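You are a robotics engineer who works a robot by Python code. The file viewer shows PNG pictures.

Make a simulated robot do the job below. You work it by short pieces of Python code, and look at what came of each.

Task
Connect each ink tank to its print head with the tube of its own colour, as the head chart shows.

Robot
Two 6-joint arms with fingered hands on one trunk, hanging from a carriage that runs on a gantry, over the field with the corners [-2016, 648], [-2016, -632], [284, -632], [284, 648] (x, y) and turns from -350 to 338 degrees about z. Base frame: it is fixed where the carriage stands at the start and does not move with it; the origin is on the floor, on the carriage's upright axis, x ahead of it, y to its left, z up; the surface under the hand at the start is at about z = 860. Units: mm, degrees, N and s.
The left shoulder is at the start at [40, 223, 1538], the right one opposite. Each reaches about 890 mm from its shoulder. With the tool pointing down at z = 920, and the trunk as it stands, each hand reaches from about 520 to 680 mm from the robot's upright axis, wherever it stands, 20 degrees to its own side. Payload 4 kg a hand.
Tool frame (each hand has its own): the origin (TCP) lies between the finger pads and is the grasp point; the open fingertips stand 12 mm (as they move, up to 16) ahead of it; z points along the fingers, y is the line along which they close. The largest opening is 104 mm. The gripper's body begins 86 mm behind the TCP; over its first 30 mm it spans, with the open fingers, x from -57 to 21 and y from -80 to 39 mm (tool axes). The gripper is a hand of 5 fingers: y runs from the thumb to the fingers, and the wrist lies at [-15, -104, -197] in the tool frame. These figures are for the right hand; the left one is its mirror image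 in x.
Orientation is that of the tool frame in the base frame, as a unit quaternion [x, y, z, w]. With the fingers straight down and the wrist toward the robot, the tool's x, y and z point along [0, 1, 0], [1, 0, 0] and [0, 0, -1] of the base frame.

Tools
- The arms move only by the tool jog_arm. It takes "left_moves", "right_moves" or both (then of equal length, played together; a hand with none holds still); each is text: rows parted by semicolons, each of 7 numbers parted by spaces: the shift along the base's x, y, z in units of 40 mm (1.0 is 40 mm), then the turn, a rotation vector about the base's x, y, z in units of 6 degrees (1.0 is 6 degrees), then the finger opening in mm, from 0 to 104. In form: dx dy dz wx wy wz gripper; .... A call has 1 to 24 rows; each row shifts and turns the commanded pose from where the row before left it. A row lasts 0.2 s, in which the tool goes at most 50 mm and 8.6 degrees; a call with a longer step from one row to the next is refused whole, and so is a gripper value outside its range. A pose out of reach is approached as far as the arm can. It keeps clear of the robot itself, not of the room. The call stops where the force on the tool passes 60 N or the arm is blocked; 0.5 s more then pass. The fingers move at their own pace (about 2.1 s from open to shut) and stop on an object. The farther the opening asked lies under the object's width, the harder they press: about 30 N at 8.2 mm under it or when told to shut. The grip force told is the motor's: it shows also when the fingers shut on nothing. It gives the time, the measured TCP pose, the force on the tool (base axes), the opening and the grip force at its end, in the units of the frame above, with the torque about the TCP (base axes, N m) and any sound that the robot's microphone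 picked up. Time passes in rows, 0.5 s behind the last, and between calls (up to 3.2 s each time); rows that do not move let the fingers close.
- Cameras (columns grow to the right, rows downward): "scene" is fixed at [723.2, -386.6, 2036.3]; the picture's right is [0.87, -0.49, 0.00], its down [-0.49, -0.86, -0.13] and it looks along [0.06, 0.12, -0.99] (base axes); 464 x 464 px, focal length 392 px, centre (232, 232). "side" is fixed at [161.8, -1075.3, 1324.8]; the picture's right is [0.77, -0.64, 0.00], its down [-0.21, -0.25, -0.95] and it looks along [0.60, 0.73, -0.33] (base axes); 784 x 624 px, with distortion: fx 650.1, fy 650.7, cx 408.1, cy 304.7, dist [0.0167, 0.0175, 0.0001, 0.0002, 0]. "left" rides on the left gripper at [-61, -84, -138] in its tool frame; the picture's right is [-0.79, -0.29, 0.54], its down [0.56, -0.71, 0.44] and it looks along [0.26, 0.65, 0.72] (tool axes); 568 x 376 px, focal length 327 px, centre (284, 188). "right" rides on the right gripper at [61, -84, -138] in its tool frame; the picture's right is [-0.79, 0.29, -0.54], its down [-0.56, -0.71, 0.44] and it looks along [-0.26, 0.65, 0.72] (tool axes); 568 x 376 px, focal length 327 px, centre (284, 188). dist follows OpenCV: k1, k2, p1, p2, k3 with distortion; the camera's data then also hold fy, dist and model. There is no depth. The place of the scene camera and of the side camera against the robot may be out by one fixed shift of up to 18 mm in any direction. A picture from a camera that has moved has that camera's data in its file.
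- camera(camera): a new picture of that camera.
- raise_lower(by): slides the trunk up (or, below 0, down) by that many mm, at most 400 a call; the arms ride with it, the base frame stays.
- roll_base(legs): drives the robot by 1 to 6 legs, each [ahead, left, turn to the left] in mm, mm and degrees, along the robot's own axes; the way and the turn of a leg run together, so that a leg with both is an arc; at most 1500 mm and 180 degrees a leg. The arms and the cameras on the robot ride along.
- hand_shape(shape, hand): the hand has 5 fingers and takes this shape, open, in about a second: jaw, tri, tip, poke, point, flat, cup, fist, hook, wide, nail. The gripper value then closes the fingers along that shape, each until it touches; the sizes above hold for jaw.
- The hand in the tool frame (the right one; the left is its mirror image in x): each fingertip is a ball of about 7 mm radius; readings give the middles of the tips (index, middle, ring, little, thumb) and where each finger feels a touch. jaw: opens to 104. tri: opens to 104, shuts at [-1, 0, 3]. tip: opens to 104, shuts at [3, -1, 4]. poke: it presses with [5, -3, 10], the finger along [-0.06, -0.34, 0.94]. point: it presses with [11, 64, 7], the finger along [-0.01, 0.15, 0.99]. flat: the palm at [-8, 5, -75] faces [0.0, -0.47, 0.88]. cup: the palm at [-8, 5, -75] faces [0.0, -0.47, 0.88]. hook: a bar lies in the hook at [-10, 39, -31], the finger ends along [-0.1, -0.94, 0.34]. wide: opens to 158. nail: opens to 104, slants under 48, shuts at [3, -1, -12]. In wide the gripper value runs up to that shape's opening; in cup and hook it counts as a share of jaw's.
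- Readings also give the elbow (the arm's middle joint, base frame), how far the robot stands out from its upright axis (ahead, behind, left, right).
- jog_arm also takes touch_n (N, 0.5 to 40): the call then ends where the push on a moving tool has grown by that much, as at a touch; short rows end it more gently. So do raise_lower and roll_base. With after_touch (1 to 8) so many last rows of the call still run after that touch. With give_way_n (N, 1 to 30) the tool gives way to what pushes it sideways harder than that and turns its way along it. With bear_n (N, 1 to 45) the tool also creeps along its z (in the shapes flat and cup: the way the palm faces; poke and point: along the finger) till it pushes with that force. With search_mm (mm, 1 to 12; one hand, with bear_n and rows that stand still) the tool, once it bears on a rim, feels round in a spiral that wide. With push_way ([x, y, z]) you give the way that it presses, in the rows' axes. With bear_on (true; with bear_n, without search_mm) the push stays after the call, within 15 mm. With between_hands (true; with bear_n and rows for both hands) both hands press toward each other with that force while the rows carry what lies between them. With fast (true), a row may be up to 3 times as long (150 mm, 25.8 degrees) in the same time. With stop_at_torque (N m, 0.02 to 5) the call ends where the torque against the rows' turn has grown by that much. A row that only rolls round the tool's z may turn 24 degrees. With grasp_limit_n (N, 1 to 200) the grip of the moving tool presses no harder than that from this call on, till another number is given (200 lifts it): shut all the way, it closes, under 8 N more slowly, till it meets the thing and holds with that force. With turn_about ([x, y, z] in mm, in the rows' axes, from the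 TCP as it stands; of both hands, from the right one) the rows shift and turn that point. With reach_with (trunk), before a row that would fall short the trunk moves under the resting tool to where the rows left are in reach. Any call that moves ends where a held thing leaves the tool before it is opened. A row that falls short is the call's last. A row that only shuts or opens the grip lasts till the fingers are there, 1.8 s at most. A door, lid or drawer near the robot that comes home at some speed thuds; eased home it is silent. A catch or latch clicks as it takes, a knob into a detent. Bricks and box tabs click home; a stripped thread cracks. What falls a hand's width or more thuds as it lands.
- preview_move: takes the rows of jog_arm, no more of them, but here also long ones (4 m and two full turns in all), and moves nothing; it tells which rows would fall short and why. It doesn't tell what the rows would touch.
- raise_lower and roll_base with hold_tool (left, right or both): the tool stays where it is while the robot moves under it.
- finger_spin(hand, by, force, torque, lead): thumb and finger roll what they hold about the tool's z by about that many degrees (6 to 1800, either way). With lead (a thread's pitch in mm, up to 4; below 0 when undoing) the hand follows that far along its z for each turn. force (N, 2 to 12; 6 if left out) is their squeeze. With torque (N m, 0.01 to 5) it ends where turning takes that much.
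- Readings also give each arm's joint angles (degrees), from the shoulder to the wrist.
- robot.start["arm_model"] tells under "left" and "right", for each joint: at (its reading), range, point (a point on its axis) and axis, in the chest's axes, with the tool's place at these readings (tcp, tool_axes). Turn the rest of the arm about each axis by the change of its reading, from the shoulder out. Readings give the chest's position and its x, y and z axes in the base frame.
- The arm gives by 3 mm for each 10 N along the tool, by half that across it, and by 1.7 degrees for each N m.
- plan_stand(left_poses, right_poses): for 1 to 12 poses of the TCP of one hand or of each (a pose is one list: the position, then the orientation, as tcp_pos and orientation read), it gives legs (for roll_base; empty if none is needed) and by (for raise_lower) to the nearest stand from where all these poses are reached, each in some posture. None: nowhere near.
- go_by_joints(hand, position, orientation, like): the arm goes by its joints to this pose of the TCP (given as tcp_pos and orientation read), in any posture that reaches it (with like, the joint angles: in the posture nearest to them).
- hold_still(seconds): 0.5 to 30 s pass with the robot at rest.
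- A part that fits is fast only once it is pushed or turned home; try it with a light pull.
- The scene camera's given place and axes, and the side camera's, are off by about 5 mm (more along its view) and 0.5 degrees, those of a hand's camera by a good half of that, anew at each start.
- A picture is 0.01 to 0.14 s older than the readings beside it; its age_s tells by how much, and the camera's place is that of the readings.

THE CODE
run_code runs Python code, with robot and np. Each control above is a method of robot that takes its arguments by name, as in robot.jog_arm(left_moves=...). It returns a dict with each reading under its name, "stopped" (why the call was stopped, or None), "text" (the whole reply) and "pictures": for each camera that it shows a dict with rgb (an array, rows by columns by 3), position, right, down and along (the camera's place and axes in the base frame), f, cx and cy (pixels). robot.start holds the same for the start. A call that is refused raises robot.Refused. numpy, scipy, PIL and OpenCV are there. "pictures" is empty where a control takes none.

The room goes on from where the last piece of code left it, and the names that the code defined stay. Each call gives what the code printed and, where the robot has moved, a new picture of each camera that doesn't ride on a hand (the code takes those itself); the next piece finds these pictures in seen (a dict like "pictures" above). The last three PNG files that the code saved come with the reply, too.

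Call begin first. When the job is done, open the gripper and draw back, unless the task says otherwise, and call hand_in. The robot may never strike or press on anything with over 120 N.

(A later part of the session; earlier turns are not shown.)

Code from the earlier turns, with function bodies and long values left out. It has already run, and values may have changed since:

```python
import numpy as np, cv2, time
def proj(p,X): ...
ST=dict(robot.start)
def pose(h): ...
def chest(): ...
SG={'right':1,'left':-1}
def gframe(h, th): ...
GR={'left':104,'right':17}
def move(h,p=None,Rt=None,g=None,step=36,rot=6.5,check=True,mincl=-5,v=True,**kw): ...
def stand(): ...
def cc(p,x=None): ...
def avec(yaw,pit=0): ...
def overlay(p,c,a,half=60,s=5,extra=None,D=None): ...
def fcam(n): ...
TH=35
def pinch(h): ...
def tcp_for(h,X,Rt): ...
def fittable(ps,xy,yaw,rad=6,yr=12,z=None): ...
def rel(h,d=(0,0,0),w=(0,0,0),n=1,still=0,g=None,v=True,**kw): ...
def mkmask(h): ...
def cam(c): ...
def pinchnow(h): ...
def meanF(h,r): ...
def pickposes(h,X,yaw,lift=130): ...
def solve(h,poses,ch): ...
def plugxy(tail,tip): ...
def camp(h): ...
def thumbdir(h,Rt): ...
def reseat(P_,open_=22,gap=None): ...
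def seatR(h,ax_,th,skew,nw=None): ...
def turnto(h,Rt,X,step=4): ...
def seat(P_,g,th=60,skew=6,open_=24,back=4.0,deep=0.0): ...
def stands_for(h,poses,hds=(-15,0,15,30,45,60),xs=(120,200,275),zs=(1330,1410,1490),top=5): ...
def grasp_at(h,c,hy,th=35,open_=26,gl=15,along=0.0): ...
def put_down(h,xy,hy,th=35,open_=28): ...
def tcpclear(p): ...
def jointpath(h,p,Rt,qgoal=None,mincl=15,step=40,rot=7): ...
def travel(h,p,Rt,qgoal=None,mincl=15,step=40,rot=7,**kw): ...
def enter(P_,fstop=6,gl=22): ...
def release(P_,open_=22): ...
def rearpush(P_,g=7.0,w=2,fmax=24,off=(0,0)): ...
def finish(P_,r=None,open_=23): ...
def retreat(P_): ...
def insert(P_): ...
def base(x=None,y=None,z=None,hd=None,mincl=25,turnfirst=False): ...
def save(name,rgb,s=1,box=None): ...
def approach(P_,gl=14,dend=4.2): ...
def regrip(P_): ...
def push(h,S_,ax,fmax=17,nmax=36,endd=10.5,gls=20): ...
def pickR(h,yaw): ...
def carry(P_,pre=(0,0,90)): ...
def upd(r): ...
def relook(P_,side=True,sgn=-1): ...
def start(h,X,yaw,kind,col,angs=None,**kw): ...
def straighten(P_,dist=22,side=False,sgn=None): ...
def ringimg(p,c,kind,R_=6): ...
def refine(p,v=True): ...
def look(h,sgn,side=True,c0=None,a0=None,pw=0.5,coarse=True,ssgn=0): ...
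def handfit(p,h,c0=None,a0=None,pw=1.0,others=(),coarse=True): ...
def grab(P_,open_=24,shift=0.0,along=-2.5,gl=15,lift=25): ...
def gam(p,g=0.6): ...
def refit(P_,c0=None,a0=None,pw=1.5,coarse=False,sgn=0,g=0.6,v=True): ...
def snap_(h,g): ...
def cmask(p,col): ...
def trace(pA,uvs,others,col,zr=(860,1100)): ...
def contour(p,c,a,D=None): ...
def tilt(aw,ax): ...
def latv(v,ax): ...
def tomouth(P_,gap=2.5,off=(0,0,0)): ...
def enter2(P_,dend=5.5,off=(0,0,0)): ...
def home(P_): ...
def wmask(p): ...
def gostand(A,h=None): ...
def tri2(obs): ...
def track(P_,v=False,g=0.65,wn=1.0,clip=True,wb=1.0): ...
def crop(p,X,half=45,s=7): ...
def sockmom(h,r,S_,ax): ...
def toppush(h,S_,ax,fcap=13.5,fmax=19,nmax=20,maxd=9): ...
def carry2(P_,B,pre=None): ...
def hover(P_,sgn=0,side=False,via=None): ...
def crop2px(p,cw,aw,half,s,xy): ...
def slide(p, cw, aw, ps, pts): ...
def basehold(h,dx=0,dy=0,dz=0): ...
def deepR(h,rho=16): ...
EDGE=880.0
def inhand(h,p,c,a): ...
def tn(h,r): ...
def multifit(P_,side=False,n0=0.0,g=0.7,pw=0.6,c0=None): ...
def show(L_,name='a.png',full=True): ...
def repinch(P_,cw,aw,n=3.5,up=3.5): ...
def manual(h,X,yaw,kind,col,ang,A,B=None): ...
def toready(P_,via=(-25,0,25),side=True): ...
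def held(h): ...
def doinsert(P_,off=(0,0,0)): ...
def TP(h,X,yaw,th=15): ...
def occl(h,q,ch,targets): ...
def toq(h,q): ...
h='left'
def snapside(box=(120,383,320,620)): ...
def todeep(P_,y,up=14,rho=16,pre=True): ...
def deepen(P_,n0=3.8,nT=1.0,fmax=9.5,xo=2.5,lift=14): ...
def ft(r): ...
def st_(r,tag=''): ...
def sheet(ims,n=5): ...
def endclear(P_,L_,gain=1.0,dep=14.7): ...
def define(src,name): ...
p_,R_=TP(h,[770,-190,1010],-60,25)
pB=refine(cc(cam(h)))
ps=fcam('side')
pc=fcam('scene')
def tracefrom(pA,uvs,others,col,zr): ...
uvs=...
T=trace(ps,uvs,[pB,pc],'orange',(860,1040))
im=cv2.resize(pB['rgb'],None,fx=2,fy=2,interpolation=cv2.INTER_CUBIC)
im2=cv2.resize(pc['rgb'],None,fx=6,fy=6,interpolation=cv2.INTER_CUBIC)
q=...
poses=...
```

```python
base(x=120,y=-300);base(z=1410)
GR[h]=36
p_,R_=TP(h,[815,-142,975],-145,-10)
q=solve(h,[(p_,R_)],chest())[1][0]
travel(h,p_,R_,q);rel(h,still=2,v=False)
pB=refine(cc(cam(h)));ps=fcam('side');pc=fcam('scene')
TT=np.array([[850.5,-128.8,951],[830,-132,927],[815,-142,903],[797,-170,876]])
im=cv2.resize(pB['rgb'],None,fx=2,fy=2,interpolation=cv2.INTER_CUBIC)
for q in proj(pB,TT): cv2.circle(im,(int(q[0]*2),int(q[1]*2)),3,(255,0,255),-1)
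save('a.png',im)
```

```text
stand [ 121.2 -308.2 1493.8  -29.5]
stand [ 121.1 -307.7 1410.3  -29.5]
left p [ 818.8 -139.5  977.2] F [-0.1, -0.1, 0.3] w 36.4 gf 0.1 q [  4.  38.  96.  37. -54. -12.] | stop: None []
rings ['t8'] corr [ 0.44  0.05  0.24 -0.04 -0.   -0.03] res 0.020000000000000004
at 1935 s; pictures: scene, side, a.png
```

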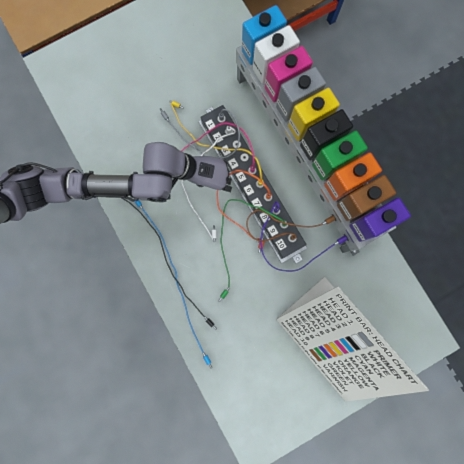

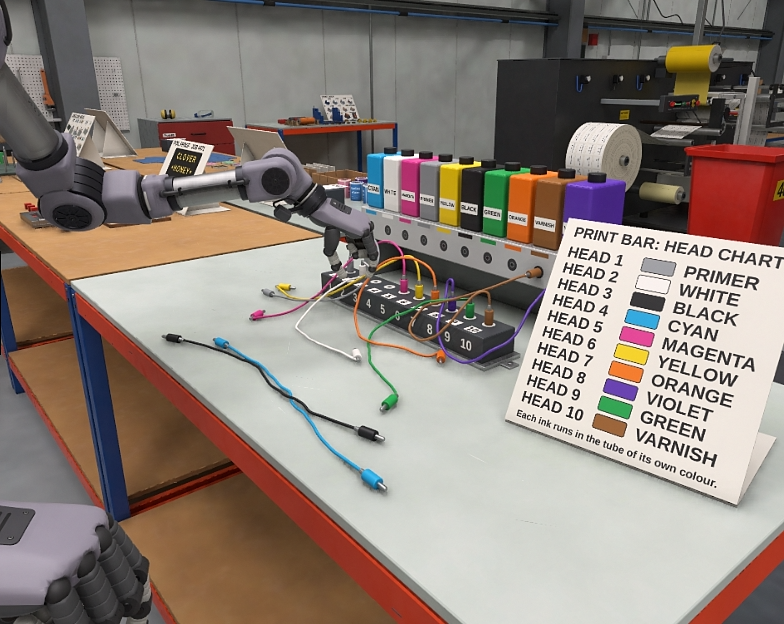

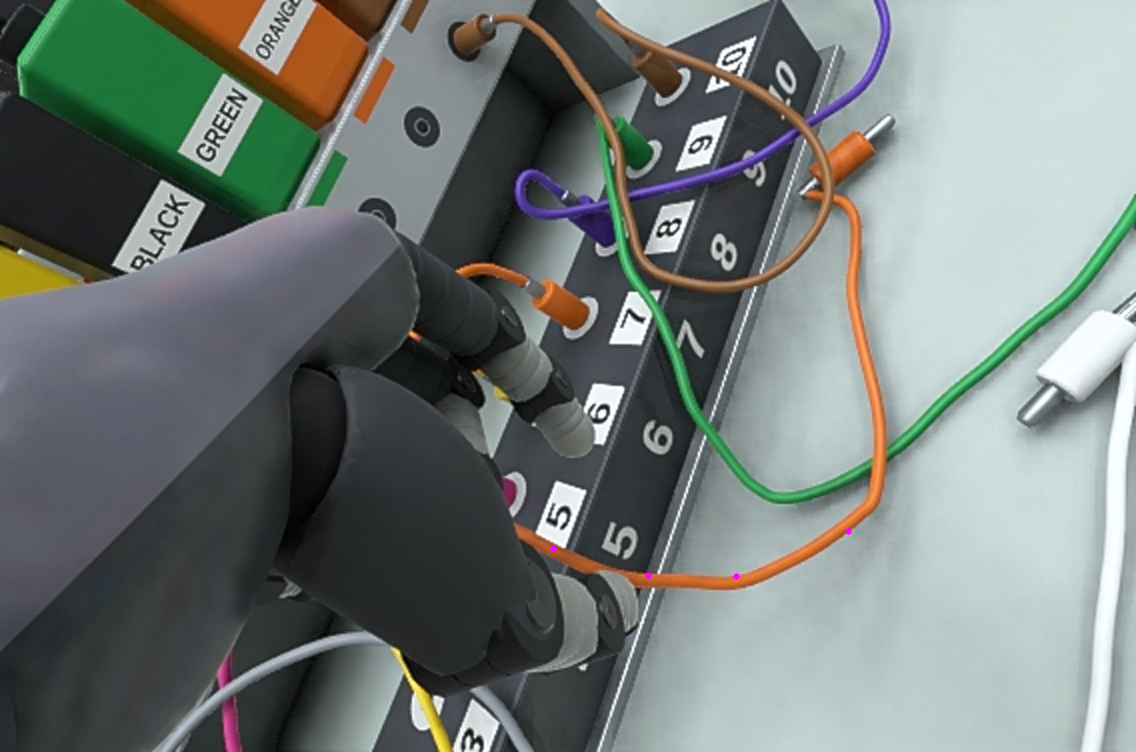

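```python
ims=[]
def shot(s=1.0):
    p=cc(cam(h));ims.append(cv2.resize(p['rgb'],None,fx=s,fy=s));return p
move(h,*TP(h,[812,-140,950],-168,-15),step=12,rot=4);shot()
G=np.array([820,-138.5,893.])
P0,p=camp(h);rel(h,G+[-3,0,22]-P0,n=4,still=2,v=False);shot()
P0,p=camp(h);rel(h,G-P0,n=3,still=2);shot()
ps=fcam('side');ims.append(cv2.resize(ps['rgb'][250:375,280:469],(568,376),interpolation=cv2.INTER_CUBIC))
save('a.png',sheet(ims,2),1.2)
```

```text
left p [ 814.7 -140.   955.4] F [0.7, -0.2, 0.4] w 36.4 gf 0.2 q [  4.  42.  90.  60. -51. -47.] | stop: None []
left p [ 822.3 -135.4  897.1] F [0.01, 0.03, -0.08] w 36.4 gf 0.1 q [  8.  36.  77.  63. -48. -58.] | stop: None []
at 1939 s; pictures: scene, side, a.png
```

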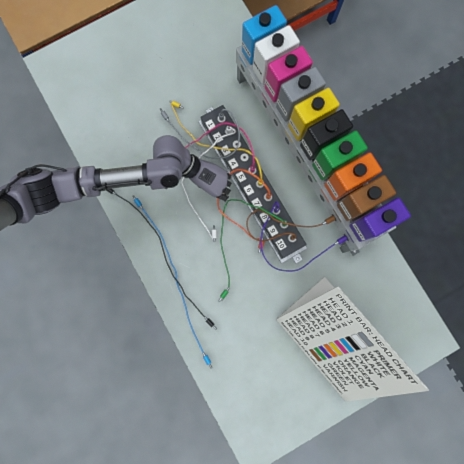

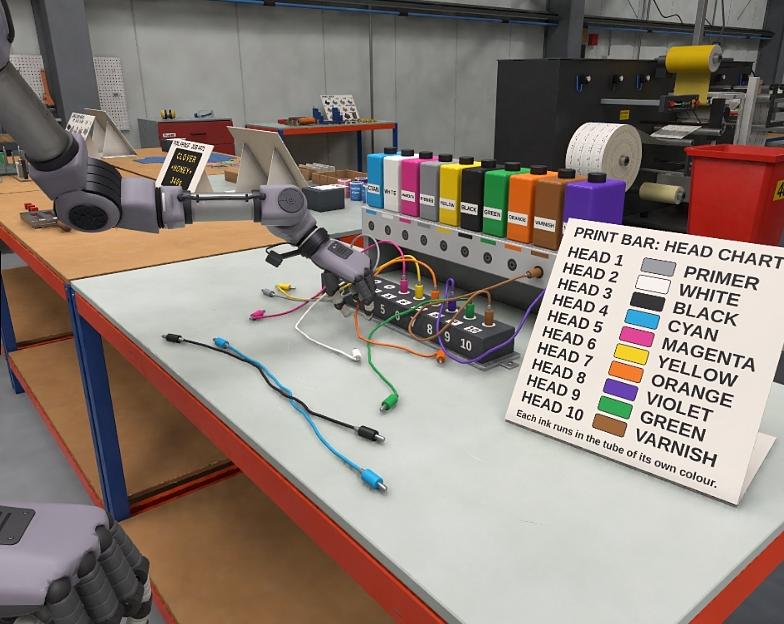

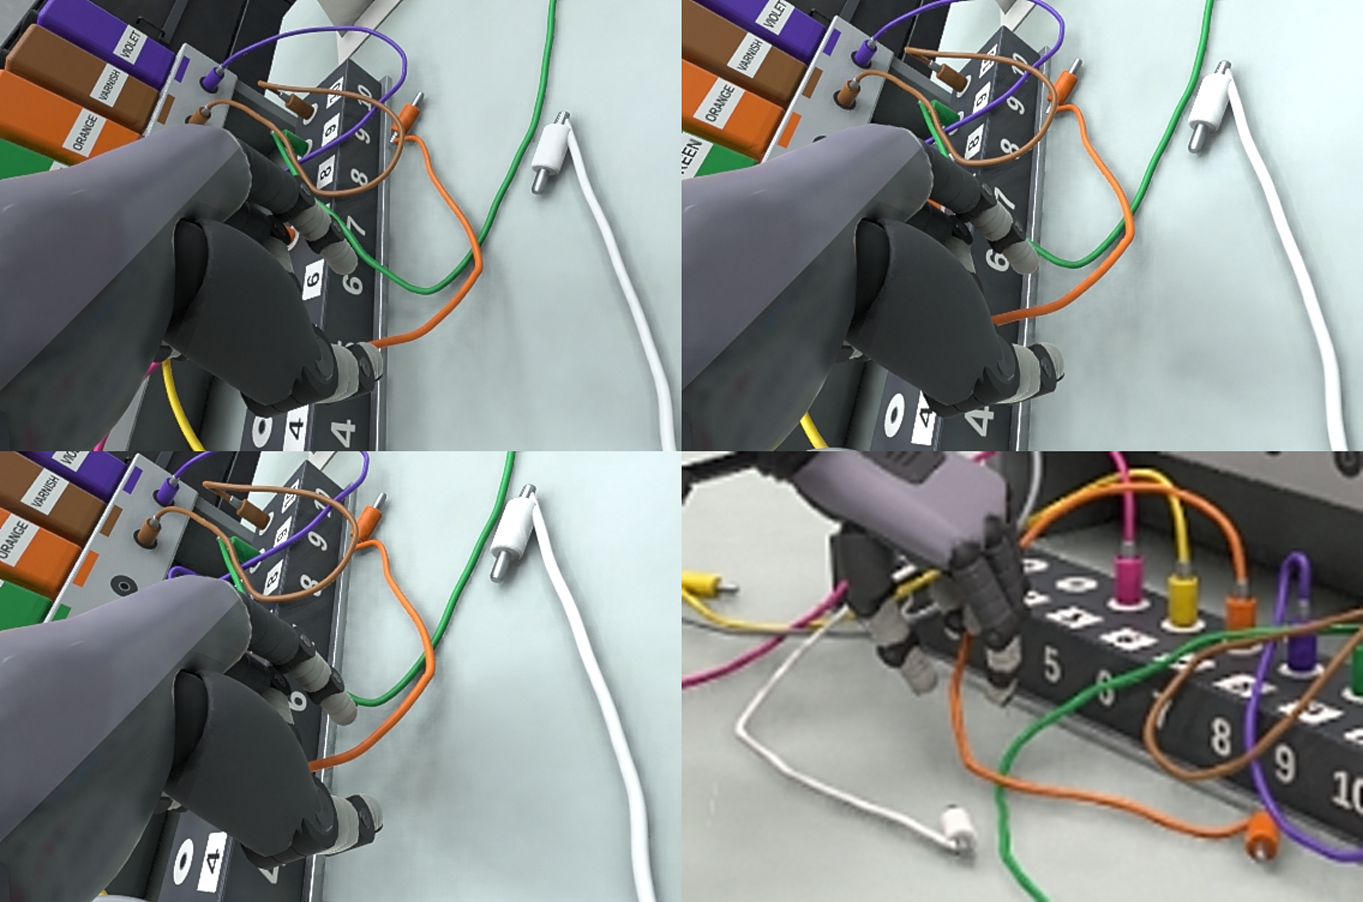

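```python
ims=[];bx=(200,450,250,560)
rel(h,(4,-1,-6),n=2,v=False)
GR[h]=0;r=rel(h,grasp_limit_n=10);shot(0.8)
move(h,*TP(h,[780,-135,925],-135,0),step=10,rot=4);shot(0.8)
move(h,*TP(h,[715,-130,945],-95,10),step=10,rot=4);rel(h,still=2);shot(0.8)
save('a.png',sheet(ims,3),1.2)
```

```text
left p [ 825.9 -137.7  890.5] F [0.03, -0.06, -0.05] w 0.0 gf 0.1 q [ 10.  36.  75.  63. -48. -60.] | stop: None []
left p [ 781.6 -132.6  928.9] F [-0.2, -0.5, -0.1] w 0.0 gf 9.5 q [ -2.  36.  94.  35. -51.   1.] | stop: None []
left p [ 716.7 -126.3  949.4] F [2.9, -1.1, -0.5] w 0.0 gf 9.6 q [-14.  32. 110.   5. -62.  58.] | stop: None []
left p [ 716.6 -126.1  949.3] F [2.72, -1.27, 0.01] w 0.0 gf 10.2 q [-14.  32. 110.   5. -62.  58.] | stop: None []
at 1949 s; pictures: scene, side, a.png
```

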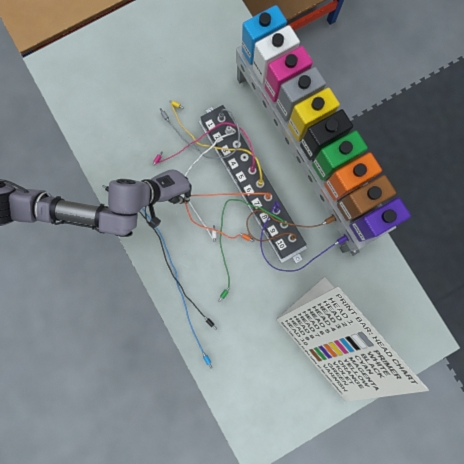

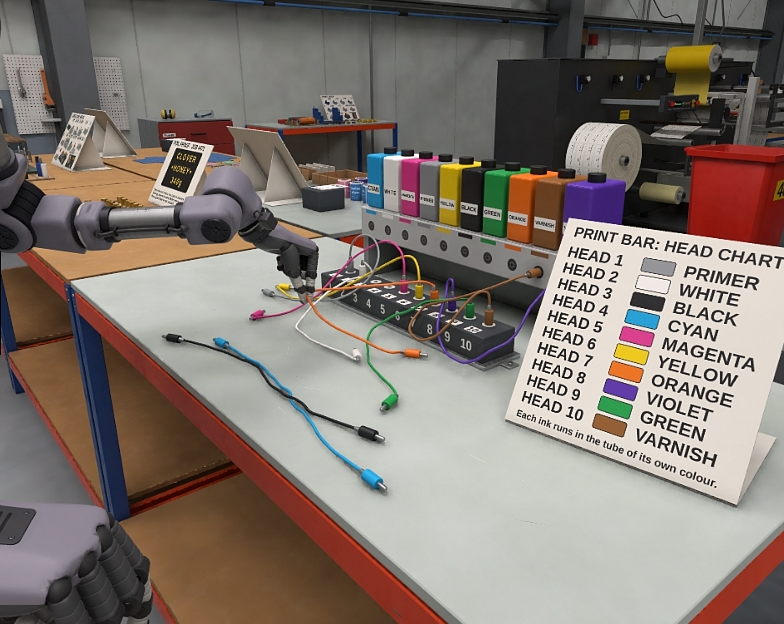

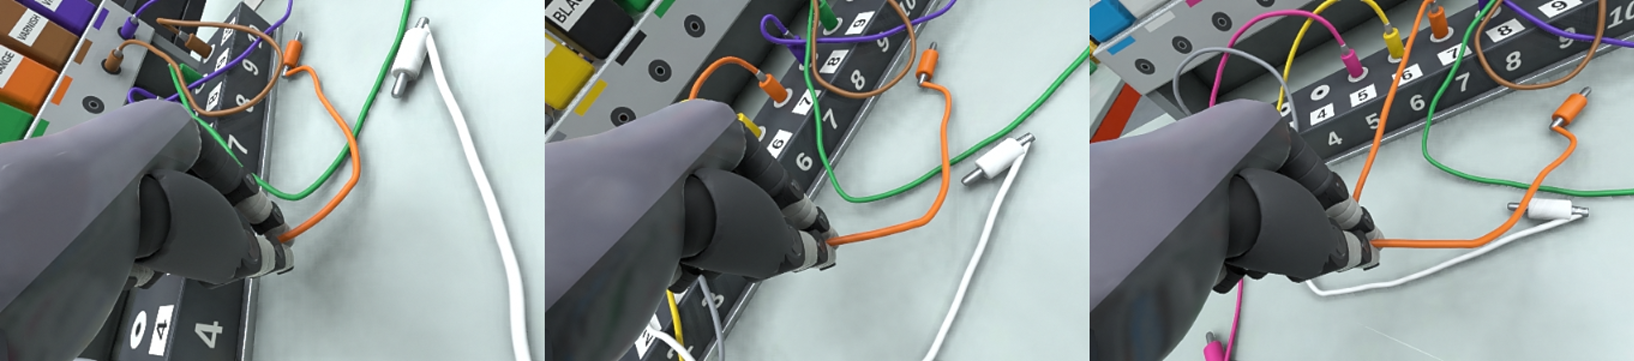

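```python
ims=[]
move(h,*TP(h,[750,-125,915],-100,10),step=10,rot=4);shot(0.8)
GR[h]=50;rel(h,still=2,v=False);shot(0.8)
rel(h,(-8,4,75),n=6,still=2);shot(0.8)
save('a.png',sheet(ims,3),1.2)
```

```text
left p [ 750.5 -119.6  915.6] F [-0.3, -0.7, 0.6] w 0.0 gf 10.4 q [ -8.  31.  99.  11. -54.  48.] | stop: None []
left p [ 741.4 -117.3  990.6] F [-0.63, 0.17, 0.47] w 49.9 gf 0.0 q [-13.  42. 112.  16. -62.  56.] | stop: None []
at 1954 s; pictures: scene, side, a.png
```

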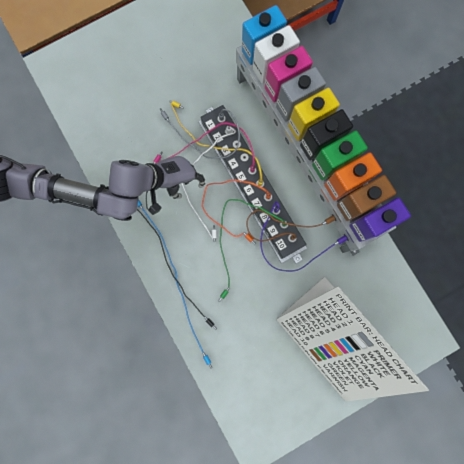

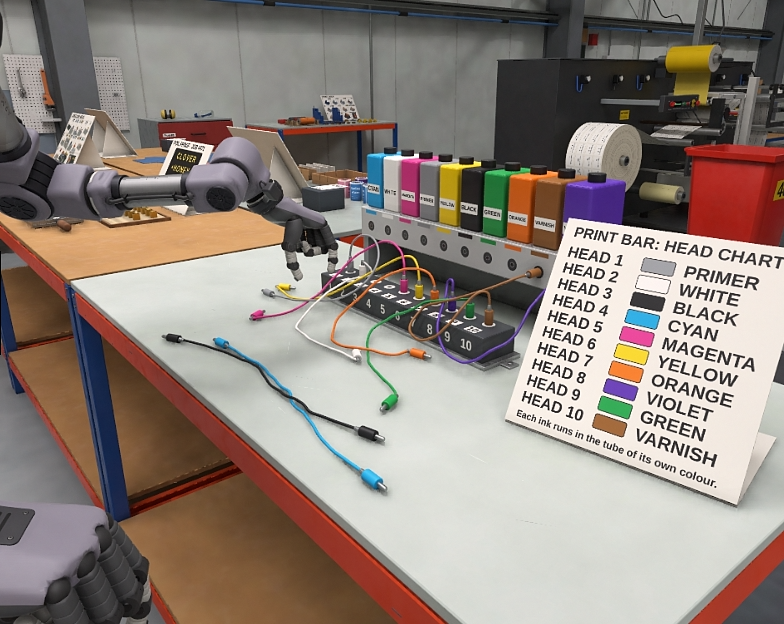

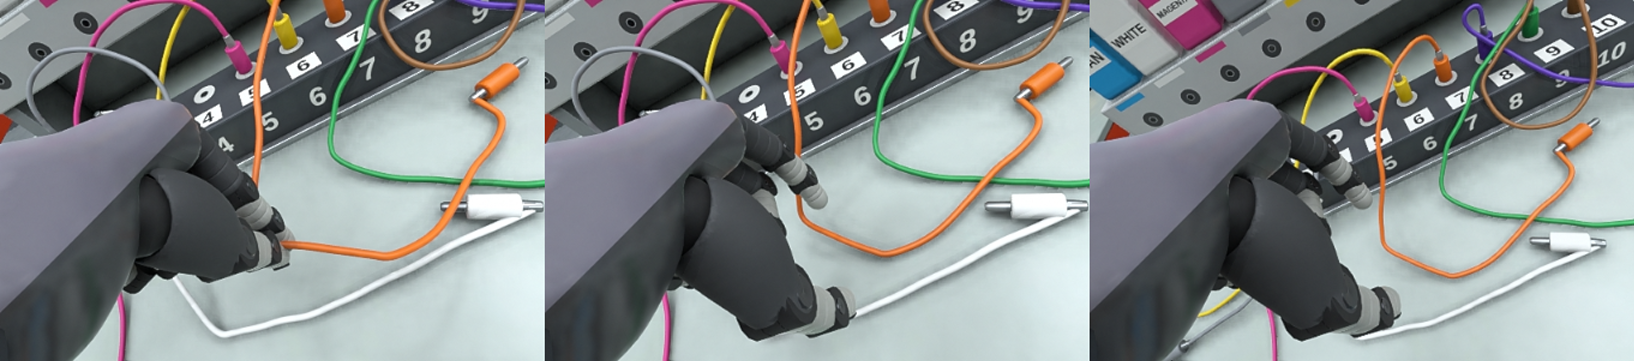

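```python
X,yaw=plugxy((249.5,237.5),(255,242));print(X,yaw)
P=manual('left',X,-72,'t','orange',45,[120,-400,1330,-30],[275,-440,1490,-18])
rel(h,(0,0,40),n=2,v=False)
base(x=120,y=-400);base(z=1330)
PP=pickposes(h,P['X'],P['yaw']);GR[h]=30
travel(h,PP[0][0]+[-15,0,70],PP[0][1],P['qa'][2]);move(h,PP[0][0]+[-15,0,10],PP[0][1],v=False);rel(h,still=2,v=False)
p=cc(cam(h));c,y,s=fittable([p],P['X'],P['yaw'],rad=8,yr=18);print('plug',c,round(y,1),round(s,2))
P['X'],P['yaw'],P['p']=c,y,p
save('a.png',np.hstack([cv2.resize(p['rgb'],None,fx=1.6,fy=1.6,interpolation=cv2.INTER_CUBIC)[:600],overlay(p,c,avec(y),60,5)]))
ps=fcam('side');pB=refine(p)
print(stand())
```

```text
[ 830.77 -303.52  867.3 ] -69.28121343769753
pick 65.0 [  7.  22.  89.   5. -56.  79.] ins 58.0 [ 37.   6.  49.   4. -68. 138.] {'table': (117, 17), 'bar': (64, 17), 'rack': (23, 19), 'tanks': (10, 18), 'cam': (750, 0), 'bench2': (816, 11), 'chart': (155, 10)}
stand [ 116.9 -391.2 1410.4  -29.6]
stand [ 116.9 -391.5 1331.9  -29.6]
left p [ 804.  -264.   974.9] F [-0.3, 0.3, 1.0] w 27.9 gf 0.0 q [  2.  35. 109.  14. -70.  86.] | stop: None []
plug [ 828.37 -303.64  867.3 ] -75.3 0.62
rings ['h3', 'h4'] corr [ 0.02  0.39  0.4  -0.01 -0.01  0.01] res 0.020000000000000004
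[ 116.9 -391.5 1331.9  -29.6]
at 1961 s; pictures: scene, side, a.png
```

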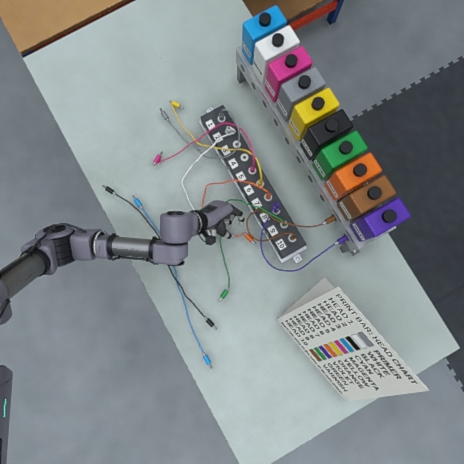

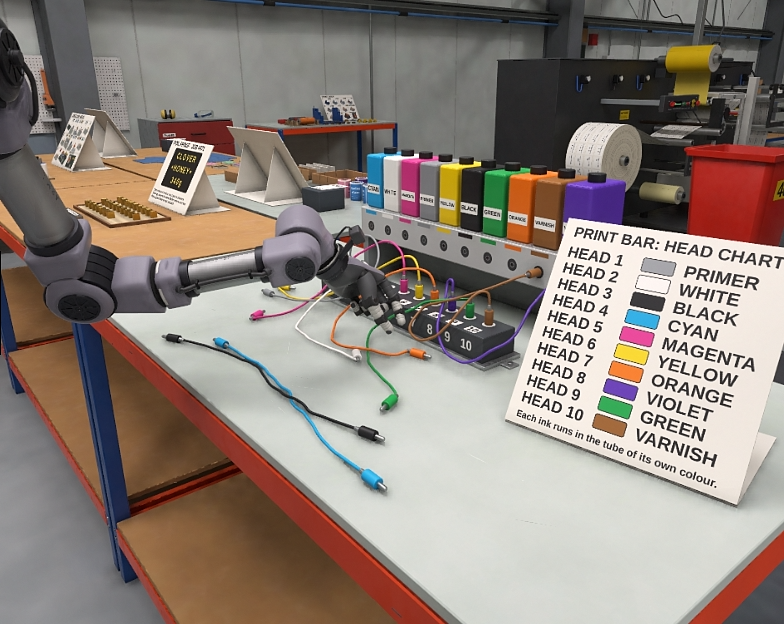

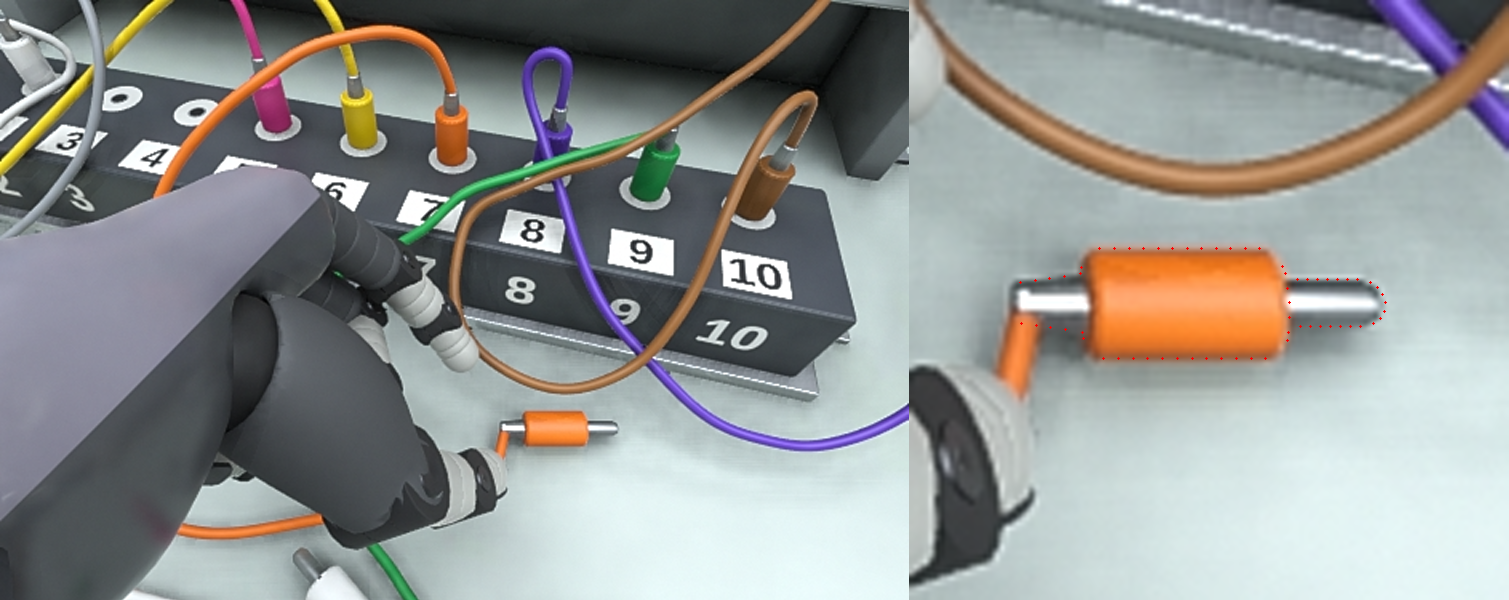

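```python
uvs=np.array([(462,228),(455,270),(460,310),(490,358),(525,380),(565,388),(610,378),(650,348),(685,300),(712,245)])/1.6
def trace2(pA,uvs,others,col,zr):
    old=cmask
    def cm(p,col_):
        hsv=cv2.cvtColor(p['rgb'],cv2.COLOR_RGB2HSV).astype(float);H,S,V=hsv[...,0]*2,hsv[...,1]/255,hsv[...,2]/255
        m=np.exp(-((H-27)/12)**2)*np.clip((S-0.2)/0.3,0,1)*np.clip((0.82-V)/0.1,0,1);return cv2.GaussianBlur(m.astype(np.float32),(0,0),0.7)
    globals()['cmask']=cm
    try: return trace(pA,uvs,others,col,zr)
    finally: globals()['cmask']=old
TB=trace2(pB,uvs,[ps,fcam('scene')],'brown',(875,960))
im=cv2.resize(ps['rgb'],None,fx=6,fy=6,interpolation=cv2.INTER_CUBIC)
for q in proj(ps,TB): cv2.circle(im,(int(q[0]*6),int(q[1]*6)),3,(255,0,255),-1)
save('a.png',im[1600:2300,2100:3100])
```

```text
[289.2 142.8] [ 884.03 -247.79  918.5 ] [(np.float64(918.5), 0.64), (np.float64(923.5), 0.29)]
[284.5 168.5] [ 869.36 -248.39  908.5 ] [(np.float64(908.5), 0.74), (np.float64(890.5), 0.29)]
[287.3 193.1] [ 854.57 -254.25  902.  ] [(np.float64(902.0), 0.69), (np.float64(875.0), 0.0)]
[306.  224.1] [ 839.35 -270.78  894.  ] [(np.float64(894.0), 0.82), (np.float64(875.0), 0.0)]
[328.5 237.8] [ 828.02 -286.28  903.5 ] [(np.float64(903.5), 0.88), (np.float64(889.5), 0.01)]
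[353.5 243.1] [ 835.55 -302.84  890.5 ] [(np.float64(890.0), 0.77), (np.float64(900.5), 0.78)]
[381.5 236.6] [ 816.63 -310.08  937.5 ] [(np.float64(897.0), 0.86), (np.float64(918.0), 0.65)]
[407.1 217.8] [ 821.65 -318.06  950.5 ] [(np.float64(950.5), 0.66), (np.float64(951.0), 0.49)]
[428.8 187.7] [ 866.49 -338.4   922.  ] [(np.float64(922.0), 0.8), (np.float64(907.5), 0.14)]
[445.7 153.6] [ 881.54 -342.49  937.5 ] [(np.float64(938.0), 0.67), (np.float64(879.0), 0.63)]
at 1961 s; pictures: a.png
```

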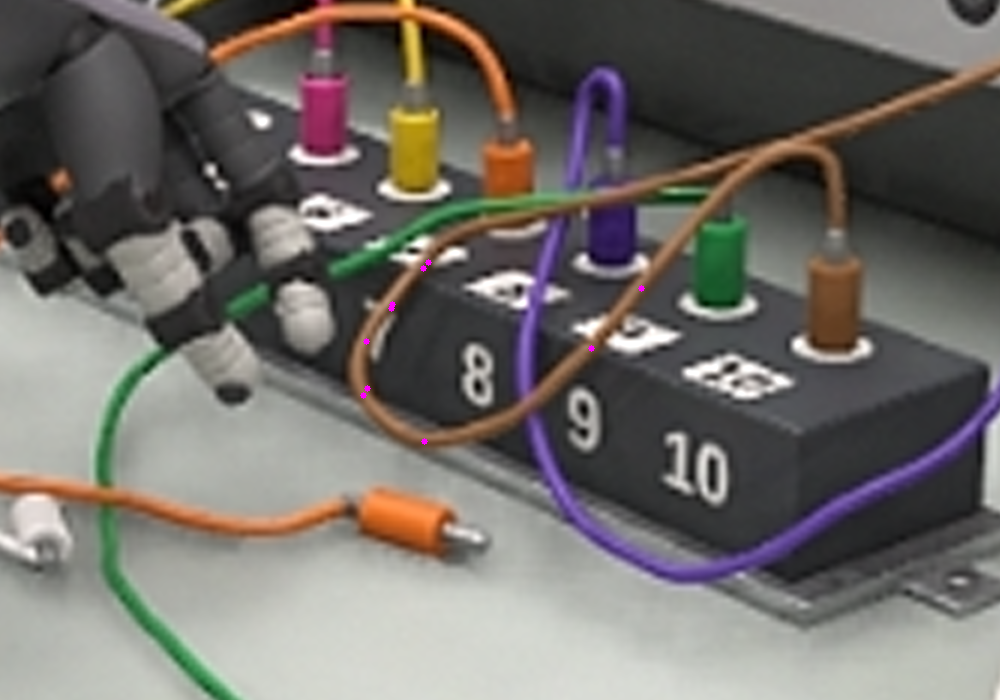

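```python
ims=[]
c,y=P['X'],P['yaw'];Rt=pickR(h,y);td=thumbdir(h,Rt);GR[h]=20
G=c+avec(y)*(-1.5)+td*3.0;G[2]=869.3
move(h,tcp_for(h,G+td*22+[0,0,40],Rt),Rt,step=10,rot=4,v=False)
P0,p=camp(h);rel(h,G+td*22+[0,0,17]-P0,n=3,still=2,v=False);shot()
P0,p=camp(h);rel(h,G+[0,0,17]-P0,n=4,still=2,v=False);shot()
P0,p=camp(h);rel(h,G+[0,0,8]-P0,n=3,still=2);shot()
ps=fcam('side');ims.append(cv2.resize(ps['rgb'][280:380,350:501],(568,376),interpolation=cv2.INTER_CUBIC))
save('a.png',sheet(ims,2),1.2)
```

```text
left p [ 823.5 -298.8  878.6] F [-0.01, -0.26, 0.27] w 21.1 gf 0.0 q [  7.  22.  90.   8. -56.  74.] | stop: None []
at 1966 s; pictures: scene, side, a.png
```

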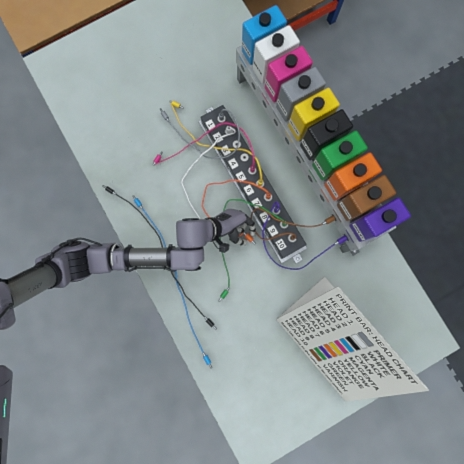

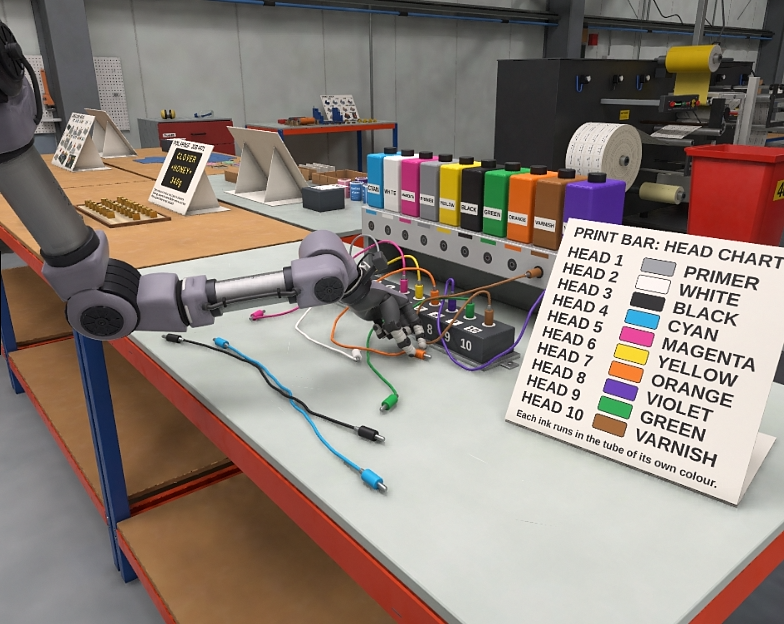

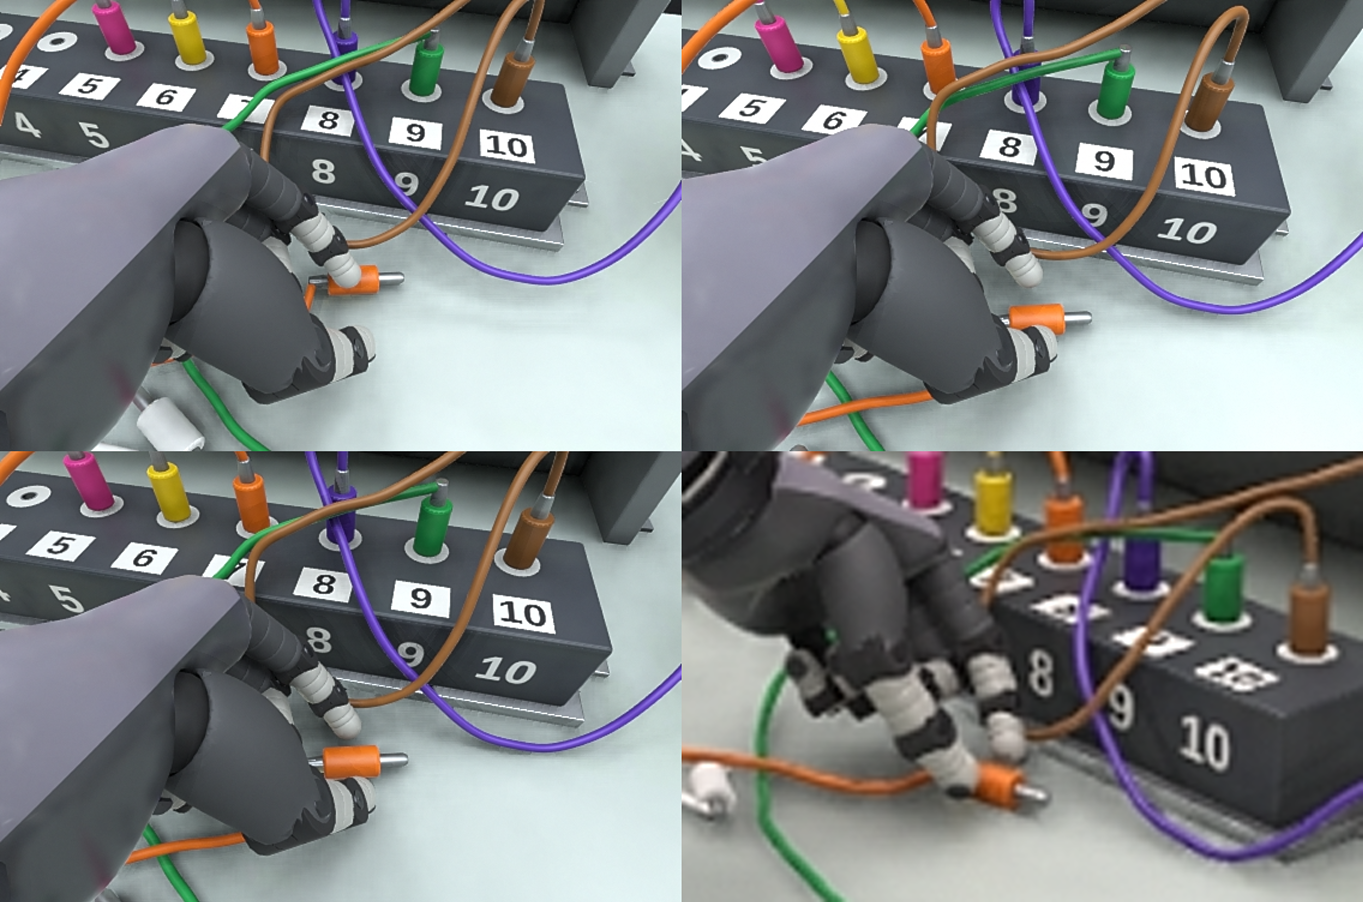

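```python
def grab2(P_,G,gl=15,lift=(0,0,25)):
    h=P_['h'];P0,p=camp(h);d=G-P0
    rel(h,[d[0],d[1],d[2]+3.5],n=2,still=2,v=False);F0=meanF(h,ST)
    for i in range(14):
        r=rel(h,(0,0,-0.7),still=3,v=False)
        if (meanF(h,r)-F0)[2]>1.6: break
    P0,p=camp(h);print('touch at',P0-G,meanF(h,r),r.get(h+'_touch'))
    GR[h]=0;rel(h,grasp_limit_n=gl,v=False);r=rel(h,still=2,v=False)
    r=rel(h,lift,n=4,still=2);p2=cc(cam(h));print(tn(h,r),ft(r))
    save('c.png',np.hstack([p['rgb'],p2['rgb']]),1.3);return held(h)
ok=grab2(P,G-td*1.0,lift=(-14,-6,22));print(ok)
```

```text
touch at [ 0.57 -1.25  0.92] [-0.43  0.17  2.94] [[-2.9, 16.9, 11.8], None, None, None, [6.0, -18.6, 11.4]]
left p [ 812.  -304.6  891.2] F [-0.32, -0.38, -0.04] w 6.4 gf 7.1 q [  6.  22.  94.   7. -59.  76.] | stop: None ['left_touch: [[-2.5, 5.3, 5.2], -, -, -, [0.6, -7.1, 3.7]]']
[2.8, 2.3] [  0.6 -10.2   0.3  -2.7  11.2   2.6]
True
at 1974 s; pictures: scene, side, c.png
```

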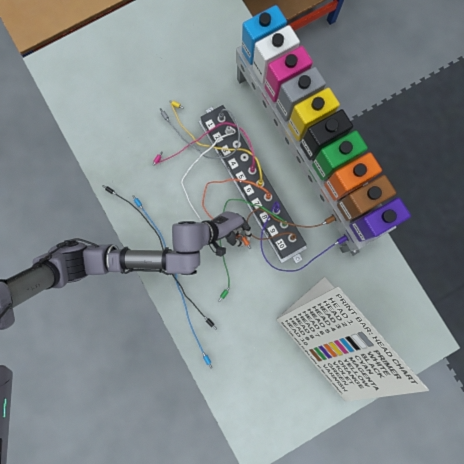

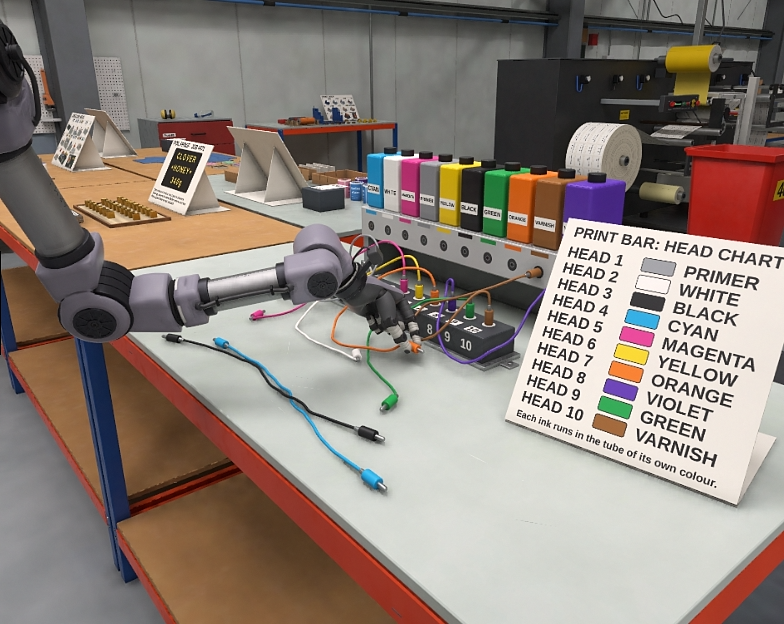

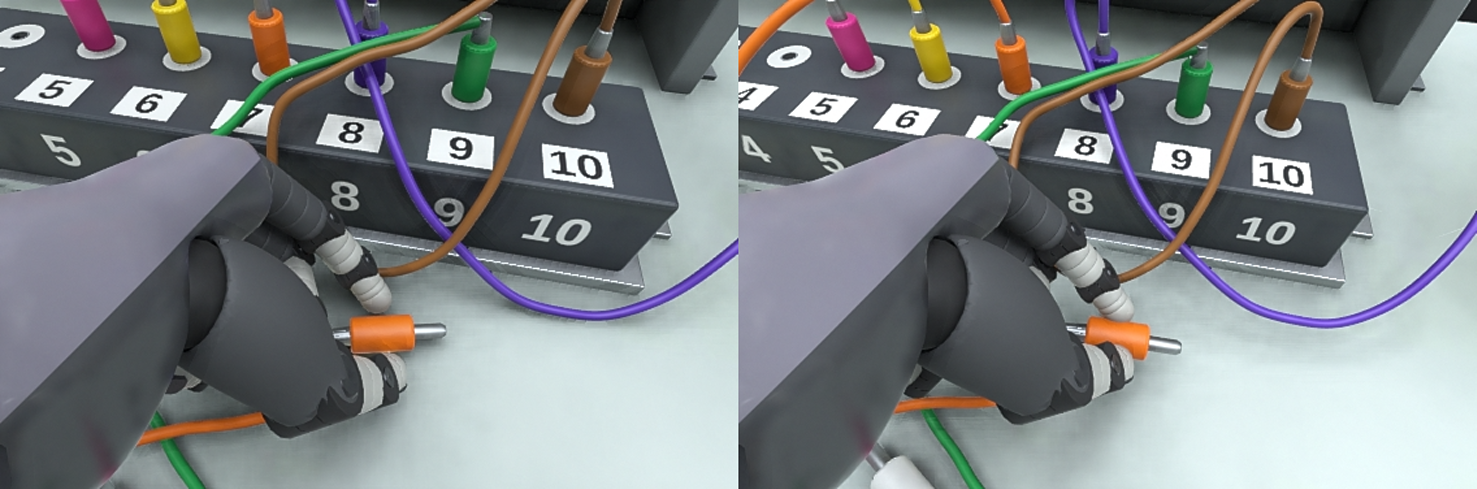

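```python
def toedge(P_,y,rho=16,xe=3.5,via=(-30,0,38)):
    h=P_['h'];Rd=deepR(h,rho);P_['yd']=y;P_['rho']=rho;A_,N_=gframe(h,TH)
    X=np.array([EDGE+xe,y,922.65]);tp=X-Rd@(pinch(h)+N_*3.8+A_*1.5)
    p0,R0_=pose(h)
    if p0[2]<940: move(h,np.r_[min(p0[0],805),p0[1],950],R0_,step=16,v=False)
    travel(h,tp+via,Rd,step=18,rot=5,mincl=5)
    move(h,tp+[0,0,14],Rd,step=12,mincl=-15,v=False);r=rel(h,still=1,v=False)
    if not held(h): raise Exception('lost plug?')
    P0,p=pinchnow(h);nw=p['tR']@N_;cw=P0+nw*3.8
    r=rel(h,[X[0]-cw[0],0,922.65+4.5-cw[2]],n=2,still=2,v=False);F0=meanF(h,r)
    for i in range(10):
        r=rel(h,(0,0,-1.0),still=3,v=False);F=meanF(h,r)
        if F[2]>1.2: break
    P0,p1=pinchnow(h);print('contact',P0,'n',round((P0[2]-922.65)/0.961,1),F,tn(h,r),r[h+'_grip_width'])
    P_['ims']=[p,p1];return P0
def edgeopen(P_,w=15):
    h=P_['h'];GR[h]=w;r=rel(h,still=1,v=False);r=rel(h,still=2,v=False)
    P0,p=pinchnow(h);p['mask']=mkmask(h);p['sgn']=0;p['k']=35;s_=SG[h]
    c,y,s=fittable([gam(p,.8)],[P0[0]+2,P0[1]+s_*2],s_*92,rad=7,yr=18,z=922.65);print('plug',c,round(y,1),round(s,2),'pinch',P0)
    P_['ec'],P_['ey']=c,y;P_['ims'].append(p)
    save('a.png',np.hstack([cv2.resize(q['rgb'],(755,500)) for q in P_['ims'][1:2]]+[overlay(p,c,avec(y),50,5),crop(fcam('side'),c,31,8)[:500].repeat(1,0) if False else cv2.resize(crop(fcam('side'),c,31,8),(500,500))]));return c,y,s
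def edgeclose(P_,n=1.6,along=2.0,gl=10,xmax=884.5):
    h=P_['h'];c,y=P_['ec'],P_['ey'];A_,N_=gframe(h,TH);P0,p=pinchnow(h);nw=p['tR']@N_
    G=np.array([min(c[0],xmax),c[1]-SG[h]*along,922.65])-nw*n
    r=rel(h,[G[0]-P0[0],G[1]-P0[1],0],n=2,still=2,v=False);P0,p=pinchnow(h)
    for i in range(6):
        if P0[2]<G[2]+0.4: break
        r=rel(h,(0,0,max(-1.4,G[2]-P0[2])),still=3,v=False);P0,p=pinchnow(h)
        if meanF(h,r)[2]>1.5: break
    print('at',P0-G,meanF(h,r));ims=[p]
    GR[h]=0;r=rel(h,grasp_limit_n=gl,v=False);r=rel(h,still=2,v=False);ims.append(cc(cam(h)))
    r=rel(h,(0,0,8),n=3,v=False);r=rel(h,(-22,0,26),n=4,still=2);print(tn(h,r),ft(r));ims.append(cc(cam(h)))
    u0=250 if h=='left' else 218
    save('b.png',np.hstack([cv2.resize(q['rgb'][205:310,u0-10:u0+110],None,fx=4,fy=4,interpolation=cv2.INTER_CUBIC) for q in ims]));return held(h)
toedge(P,-377);edgeopen(P)
```

```text
left p [ 851.4 -372.4  964.6] F [-1.4, 0.2, -0.7] w 6.5 gf 6.7 q [ 12.  18.  94.   6. -48.  57.] | stop: None ['left_touch: [[-2.8, 5.9, 5.0], -, -, -, [1.6, -7.4, 4.1]]']
contact [ 882.42 -372.53  926.74] n 4.3 [-0.22  0.52  1.66] [1.9, 2.2] 6.7
plug [ 886.18 -373.54  922.65] -90.9 0.38 pinch [ 882.16 -372.99  926.37]
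at 1985 s; pictures: scene, side, a.png
```

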